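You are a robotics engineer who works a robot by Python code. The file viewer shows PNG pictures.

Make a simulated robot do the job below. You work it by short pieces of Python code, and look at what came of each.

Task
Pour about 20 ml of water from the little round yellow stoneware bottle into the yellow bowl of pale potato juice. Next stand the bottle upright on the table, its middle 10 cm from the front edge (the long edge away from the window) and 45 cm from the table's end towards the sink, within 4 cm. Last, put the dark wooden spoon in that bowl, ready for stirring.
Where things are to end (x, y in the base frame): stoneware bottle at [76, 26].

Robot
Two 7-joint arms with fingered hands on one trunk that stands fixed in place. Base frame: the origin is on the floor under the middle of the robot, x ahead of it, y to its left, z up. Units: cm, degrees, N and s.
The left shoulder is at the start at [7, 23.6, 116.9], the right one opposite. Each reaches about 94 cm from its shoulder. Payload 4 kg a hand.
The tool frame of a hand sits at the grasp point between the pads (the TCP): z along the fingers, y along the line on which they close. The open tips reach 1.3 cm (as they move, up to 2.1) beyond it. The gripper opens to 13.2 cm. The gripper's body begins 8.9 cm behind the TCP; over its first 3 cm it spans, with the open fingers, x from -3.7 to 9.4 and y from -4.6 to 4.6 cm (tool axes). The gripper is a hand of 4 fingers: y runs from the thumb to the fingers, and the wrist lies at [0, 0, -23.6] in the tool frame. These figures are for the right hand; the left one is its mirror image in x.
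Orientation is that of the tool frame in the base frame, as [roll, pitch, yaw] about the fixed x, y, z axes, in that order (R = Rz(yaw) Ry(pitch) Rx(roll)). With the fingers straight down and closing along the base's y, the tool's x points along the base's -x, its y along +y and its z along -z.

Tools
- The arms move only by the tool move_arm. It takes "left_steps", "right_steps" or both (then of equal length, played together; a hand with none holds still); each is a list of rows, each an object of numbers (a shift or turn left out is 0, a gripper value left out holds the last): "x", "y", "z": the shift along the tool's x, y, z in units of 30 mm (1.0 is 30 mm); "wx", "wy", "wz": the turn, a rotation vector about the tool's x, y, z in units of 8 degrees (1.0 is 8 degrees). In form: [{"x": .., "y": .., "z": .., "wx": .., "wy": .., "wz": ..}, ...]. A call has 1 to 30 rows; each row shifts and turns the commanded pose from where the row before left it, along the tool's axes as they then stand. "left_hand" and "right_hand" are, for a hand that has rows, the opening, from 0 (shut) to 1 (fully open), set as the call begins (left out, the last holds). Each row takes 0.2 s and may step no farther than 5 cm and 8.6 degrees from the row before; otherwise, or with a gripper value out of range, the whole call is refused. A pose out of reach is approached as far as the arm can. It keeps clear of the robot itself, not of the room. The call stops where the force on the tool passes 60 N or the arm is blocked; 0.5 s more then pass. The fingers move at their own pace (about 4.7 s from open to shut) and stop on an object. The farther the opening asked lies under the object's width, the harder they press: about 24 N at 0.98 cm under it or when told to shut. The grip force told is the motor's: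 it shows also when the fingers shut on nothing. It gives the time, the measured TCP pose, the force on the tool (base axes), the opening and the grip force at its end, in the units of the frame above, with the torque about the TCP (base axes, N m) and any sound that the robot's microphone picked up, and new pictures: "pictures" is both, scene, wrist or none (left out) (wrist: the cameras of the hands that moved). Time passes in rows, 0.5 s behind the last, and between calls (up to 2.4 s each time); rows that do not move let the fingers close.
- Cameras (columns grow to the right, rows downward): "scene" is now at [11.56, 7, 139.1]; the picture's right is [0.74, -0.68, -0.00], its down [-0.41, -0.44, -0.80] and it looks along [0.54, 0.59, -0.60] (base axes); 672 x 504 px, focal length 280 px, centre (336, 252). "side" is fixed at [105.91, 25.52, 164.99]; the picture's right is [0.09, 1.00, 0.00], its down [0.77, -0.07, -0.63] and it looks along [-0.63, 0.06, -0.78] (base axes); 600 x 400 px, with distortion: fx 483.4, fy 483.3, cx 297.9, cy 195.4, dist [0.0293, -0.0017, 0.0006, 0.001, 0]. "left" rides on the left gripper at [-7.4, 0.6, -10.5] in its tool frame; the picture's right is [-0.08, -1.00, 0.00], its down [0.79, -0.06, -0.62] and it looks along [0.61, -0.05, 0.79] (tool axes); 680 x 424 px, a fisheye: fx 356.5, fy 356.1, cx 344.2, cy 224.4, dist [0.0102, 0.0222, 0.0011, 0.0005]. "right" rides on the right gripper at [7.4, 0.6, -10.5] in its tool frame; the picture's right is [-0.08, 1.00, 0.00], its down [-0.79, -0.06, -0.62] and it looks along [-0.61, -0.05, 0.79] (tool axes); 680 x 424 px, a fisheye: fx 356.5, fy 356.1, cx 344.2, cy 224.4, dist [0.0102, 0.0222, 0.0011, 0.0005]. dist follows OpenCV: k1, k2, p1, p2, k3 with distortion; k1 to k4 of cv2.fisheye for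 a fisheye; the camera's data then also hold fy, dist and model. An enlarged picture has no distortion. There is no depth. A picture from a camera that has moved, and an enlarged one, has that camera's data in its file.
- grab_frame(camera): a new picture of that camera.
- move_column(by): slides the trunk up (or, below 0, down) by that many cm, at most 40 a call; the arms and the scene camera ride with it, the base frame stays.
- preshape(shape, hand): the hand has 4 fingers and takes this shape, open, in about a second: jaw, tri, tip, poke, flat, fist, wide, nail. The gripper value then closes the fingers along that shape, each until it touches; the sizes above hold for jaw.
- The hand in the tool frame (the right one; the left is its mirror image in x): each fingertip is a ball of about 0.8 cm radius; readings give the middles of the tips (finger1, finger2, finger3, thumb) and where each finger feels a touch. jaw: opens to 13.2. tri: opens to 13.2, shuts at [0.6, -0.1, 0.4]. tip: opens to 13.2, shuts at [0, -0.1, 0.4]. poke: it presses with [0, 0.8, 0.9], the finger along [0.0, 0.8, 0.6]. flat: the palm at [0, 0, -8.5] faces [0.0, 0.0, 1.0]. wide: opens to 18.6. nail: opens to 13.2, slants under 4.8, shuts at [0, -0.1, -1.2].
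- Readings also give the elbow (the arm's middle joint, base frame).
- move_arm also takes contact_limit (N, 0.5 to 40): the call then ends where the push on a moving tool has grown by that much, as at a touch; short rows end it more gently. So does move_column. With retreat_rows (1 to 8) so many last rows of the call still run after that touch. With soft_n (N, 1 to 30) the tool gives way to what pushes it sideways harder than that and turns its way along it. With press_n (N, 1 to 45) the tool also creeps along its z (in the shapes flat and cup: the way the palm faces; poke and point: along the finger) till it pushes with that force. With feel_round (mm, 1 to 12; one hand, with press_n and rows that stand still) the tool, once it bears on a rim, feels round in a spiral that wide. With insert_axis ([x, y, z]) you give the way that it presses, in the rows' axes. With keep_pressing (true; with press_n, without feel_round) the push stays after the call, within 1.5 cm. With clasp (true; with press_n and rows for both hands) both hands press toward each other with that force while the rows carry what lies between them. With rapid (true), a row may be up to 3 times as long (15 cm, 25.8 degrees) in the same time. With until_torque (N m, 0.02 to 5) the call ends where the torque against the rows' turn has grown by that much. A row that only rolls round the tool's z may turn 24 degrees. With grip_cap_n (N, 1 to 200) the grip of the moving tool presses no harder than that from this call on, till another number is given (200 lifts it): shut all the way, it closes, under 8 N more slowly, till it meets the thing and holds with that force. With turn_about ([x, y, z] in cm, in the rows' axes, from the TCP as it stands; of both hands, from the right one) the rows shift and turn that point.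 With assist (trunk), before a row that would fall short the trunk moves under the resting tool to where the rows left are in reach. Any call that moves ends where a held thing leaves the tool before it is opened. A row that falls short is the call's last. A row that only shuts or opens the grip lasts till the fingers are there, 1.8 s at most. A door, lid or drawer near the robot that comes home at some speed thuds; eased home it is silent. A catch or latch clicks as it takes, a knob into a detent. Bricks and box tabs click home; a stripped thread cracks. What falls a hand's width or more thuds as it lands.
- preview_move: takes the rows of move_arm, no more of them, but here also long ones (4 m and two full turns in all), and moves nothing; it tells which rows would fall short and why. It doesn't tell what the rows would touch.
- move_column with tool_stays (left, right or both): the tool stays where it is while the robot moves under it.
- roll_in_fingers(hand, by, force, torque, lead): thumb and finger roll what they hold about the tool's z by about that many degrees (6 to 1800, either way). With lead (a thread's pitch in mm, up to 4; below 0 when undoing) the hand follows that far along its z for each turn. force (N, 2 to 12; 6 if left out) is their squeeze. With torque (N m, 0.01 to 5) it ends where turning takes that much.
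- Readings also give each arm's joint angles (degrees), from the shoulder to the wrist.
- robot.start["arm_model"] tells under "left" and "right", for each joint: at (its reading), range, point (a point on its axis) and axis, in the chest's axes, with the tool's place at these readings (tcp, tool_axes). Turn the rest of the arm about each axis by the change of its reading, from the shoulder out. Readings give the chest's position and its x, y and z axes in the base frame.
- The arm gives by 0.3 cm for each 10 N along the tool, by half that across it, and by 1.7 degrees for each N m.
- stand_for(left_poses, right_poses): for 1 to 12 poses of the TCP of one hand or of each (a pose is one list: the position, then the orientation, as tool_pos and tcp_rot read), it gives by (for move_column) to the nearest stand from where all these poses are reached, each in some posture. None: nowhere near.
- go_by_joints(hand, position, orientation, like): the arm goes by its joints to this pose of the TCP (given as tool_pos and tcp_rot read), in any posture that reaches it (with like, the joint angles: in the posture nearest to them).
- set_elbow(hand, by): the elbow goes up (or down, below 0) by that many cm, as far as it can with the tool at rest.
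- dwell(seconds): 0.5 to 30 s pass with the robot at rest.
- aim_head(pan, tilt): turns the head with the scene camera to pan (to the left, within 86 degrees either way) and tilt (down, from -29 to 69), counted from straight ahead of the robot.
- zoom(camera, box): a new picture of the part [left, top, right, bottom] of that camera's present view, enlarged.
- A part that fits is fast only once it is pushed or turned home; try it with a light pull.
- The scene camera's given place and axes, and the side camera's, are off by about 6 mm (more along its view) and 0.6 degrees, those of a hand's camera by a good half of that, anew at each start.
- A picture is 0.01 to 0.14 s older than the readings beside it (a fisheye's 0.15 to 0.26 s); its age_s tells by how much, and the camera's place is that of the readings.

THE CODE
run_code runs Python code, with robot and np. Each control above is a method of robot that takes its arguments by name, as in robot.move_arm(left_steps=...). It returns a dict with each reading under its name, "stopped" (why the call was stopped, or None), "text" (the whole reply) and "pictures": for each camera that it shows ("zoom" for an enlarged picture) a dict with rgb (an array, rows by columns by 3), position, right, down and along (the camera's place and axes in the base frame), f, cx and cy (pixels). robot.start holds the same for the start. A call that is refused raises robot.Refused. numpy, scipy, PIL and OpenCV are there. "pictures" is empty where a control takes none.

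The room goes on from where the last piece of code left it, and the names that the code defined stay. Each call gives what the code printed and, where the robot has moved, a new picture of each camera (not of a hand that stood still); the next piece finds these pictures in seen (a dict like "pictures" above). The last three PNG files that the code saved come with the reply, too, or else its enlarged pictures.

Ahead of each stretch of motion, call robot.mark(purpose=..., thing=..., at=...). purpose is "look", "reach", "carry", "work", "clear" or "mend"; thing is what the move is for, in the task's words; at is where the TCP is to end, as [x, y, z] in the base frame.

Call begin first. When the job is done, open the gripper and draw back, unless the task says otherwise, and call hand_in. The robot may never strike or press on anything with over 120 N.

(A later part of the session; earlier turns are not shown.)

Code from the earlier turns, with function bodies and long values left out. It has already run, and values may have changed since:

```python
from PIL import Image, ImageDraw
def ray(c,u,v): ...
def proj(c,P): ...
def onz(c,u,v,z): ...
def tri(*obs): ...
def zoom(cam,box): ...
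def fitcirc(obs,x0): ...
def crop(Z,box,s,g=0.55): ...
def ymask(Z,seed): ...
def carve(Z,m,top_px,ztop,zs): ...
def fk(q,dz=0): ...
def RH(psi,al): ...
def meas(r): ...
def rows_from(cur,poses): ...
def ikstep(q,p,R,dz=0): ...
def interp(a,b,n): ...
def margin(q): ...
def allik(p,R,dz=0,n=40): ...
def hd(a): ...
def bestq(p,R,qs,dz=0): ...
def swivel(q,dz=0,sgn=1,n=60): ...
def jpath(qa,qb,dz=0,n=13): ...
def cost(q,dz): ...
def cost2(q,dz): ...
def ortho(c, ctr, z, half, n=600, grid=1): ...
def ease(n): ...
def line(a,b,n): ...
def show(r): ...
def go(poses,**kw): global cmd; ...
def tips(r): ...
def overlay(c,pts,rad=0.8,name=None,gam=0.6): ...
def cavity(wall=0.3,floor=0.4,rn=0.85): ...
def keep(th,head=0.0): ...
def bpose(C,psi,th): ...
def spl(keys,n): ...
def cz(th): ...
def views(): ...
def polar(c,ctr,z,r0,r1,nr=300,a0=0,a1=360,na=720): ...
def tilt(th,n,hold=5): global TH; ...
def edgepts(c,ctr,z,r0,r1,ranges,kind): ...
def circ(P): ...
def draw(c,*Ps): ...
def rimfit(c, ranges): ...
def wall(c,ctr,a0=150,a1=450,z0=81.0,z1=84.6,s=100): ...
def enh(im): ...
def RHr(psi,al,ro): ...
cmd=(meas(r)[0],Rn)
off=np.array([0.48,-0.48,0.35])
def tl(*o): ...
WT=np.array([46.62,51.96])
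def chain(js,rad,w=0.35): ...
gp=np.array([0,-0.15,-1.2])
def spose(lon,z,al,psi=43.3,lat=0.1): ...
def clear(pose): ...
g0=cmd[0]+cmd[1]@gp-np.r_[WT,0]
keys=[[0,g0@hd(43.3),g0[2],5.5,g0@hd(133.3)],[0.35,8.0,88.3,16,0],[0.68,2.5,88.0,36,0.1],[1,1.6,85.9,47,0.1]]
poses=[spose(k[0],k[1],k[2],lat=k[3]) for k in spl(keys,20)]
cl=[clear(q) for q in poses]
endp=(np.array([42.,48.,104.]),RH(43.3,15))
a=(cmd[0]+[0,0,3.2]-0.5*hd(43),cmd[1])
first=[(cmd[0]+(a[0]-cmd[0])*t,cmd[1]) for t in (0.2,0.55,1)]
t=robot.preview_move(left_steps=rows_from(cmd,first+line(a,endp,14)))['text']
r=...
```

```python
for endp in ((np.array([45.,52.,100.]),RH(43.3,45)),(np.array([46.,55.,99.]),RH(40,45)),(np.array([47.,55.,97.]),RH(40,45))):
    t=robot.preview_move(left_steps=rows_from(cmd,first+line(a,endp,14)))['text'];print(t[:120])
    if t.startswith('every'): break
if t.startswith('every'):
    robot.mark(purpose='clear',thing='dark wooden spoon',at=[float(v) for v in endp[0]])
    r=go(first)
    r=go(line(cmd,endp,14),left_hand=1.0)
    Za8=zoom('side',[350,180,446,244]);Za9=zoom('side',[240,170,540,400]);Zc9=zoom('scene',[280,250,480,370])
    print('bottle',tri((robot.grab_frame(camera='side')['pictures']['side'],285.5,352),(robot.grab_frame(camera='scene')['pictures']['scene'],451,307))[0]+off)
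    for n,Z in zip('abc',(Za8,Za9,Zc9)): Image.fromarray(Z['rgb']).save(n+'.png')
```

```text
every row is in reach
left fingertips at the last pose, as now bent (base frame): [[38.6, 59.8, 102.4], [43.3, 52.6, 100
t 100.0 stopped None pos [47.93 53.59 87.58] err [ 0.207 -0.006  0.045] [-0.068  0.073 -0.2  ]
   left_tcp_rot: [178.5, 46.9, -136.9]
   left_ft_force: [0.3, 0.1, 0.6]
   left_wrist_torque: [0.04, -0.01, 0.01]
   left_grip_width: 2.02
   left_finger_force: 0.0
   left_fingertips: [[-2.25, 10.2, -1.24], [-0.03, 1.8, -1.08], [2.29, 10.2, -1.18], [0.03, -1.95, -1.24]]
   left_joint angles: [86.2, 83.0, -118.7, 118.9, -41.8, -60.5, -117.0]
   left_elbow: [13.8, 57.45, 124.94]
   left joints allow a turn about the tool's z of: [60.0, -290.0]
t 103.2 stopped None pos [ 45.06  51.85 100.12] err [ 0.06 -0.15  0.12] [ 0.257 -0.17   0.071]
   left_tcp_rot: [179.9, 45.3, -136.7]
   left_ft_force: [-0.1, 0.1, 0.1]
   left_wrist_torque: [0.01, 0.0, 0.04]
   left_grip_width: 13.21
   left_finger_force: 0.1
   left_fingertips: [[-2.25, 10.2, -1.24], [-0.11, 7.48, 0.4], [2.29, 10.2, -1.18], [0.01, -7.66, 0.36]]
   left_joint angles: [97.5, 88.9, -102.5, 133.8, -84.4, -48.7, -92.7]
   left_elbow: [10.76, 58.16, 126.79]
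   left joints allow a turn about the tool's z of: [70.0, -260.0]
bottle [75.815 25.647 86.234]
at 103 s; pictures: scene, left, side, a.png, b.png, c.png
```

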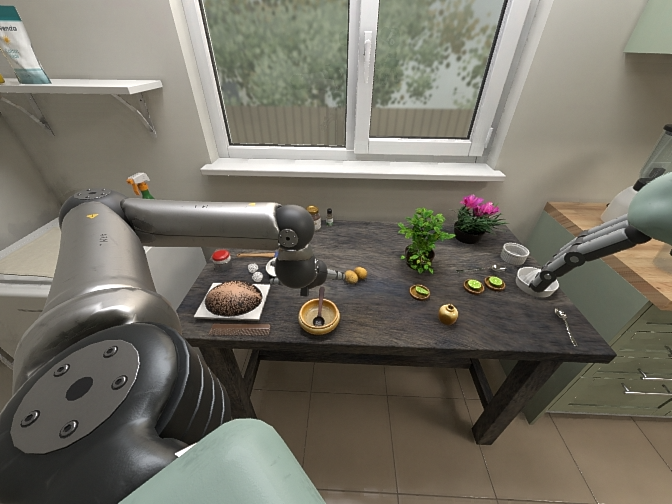

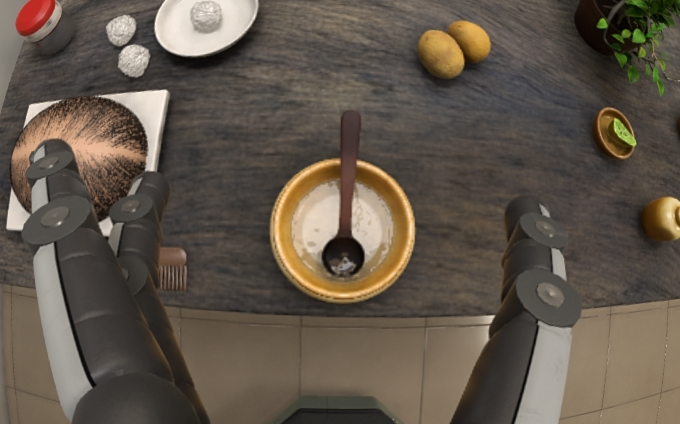

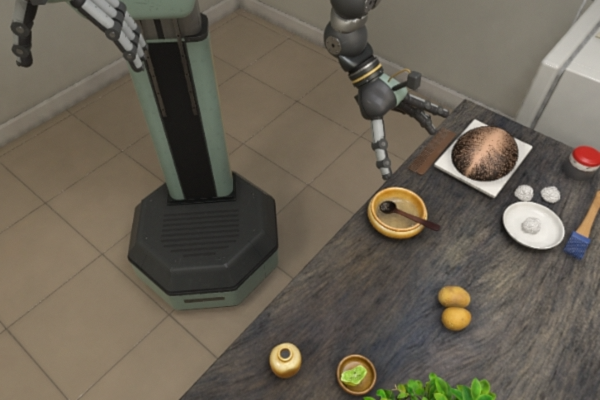

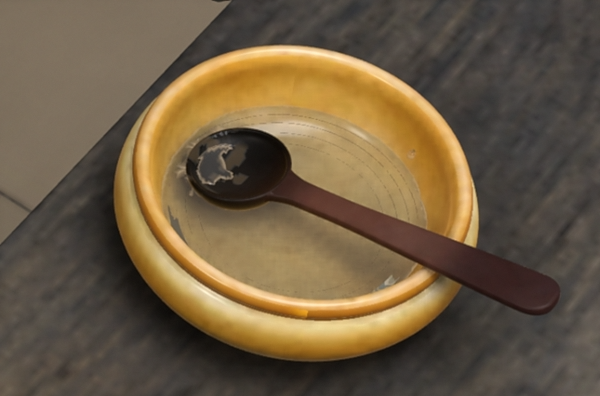

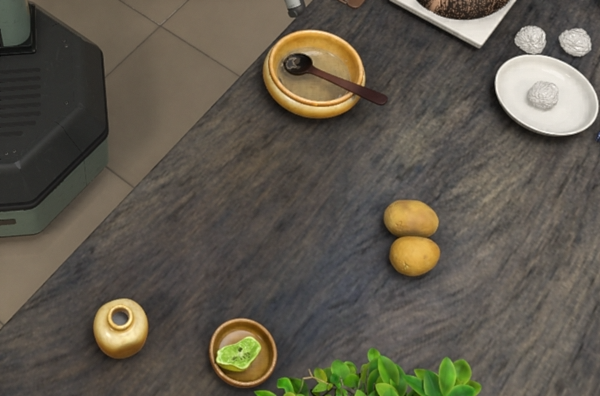

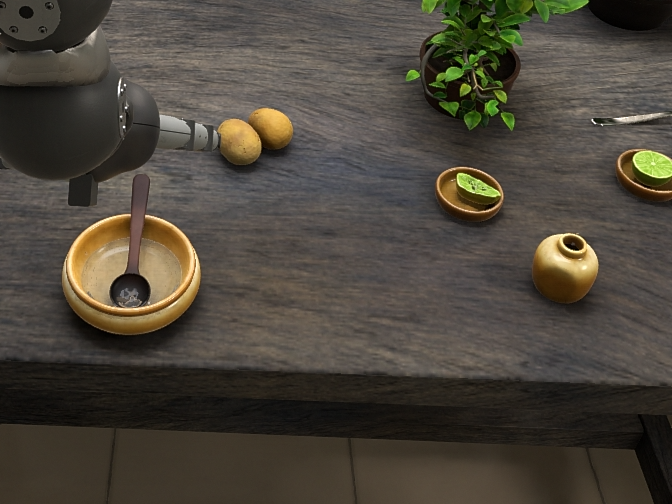

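Request:
hand_in()

```text
Handed in.
```

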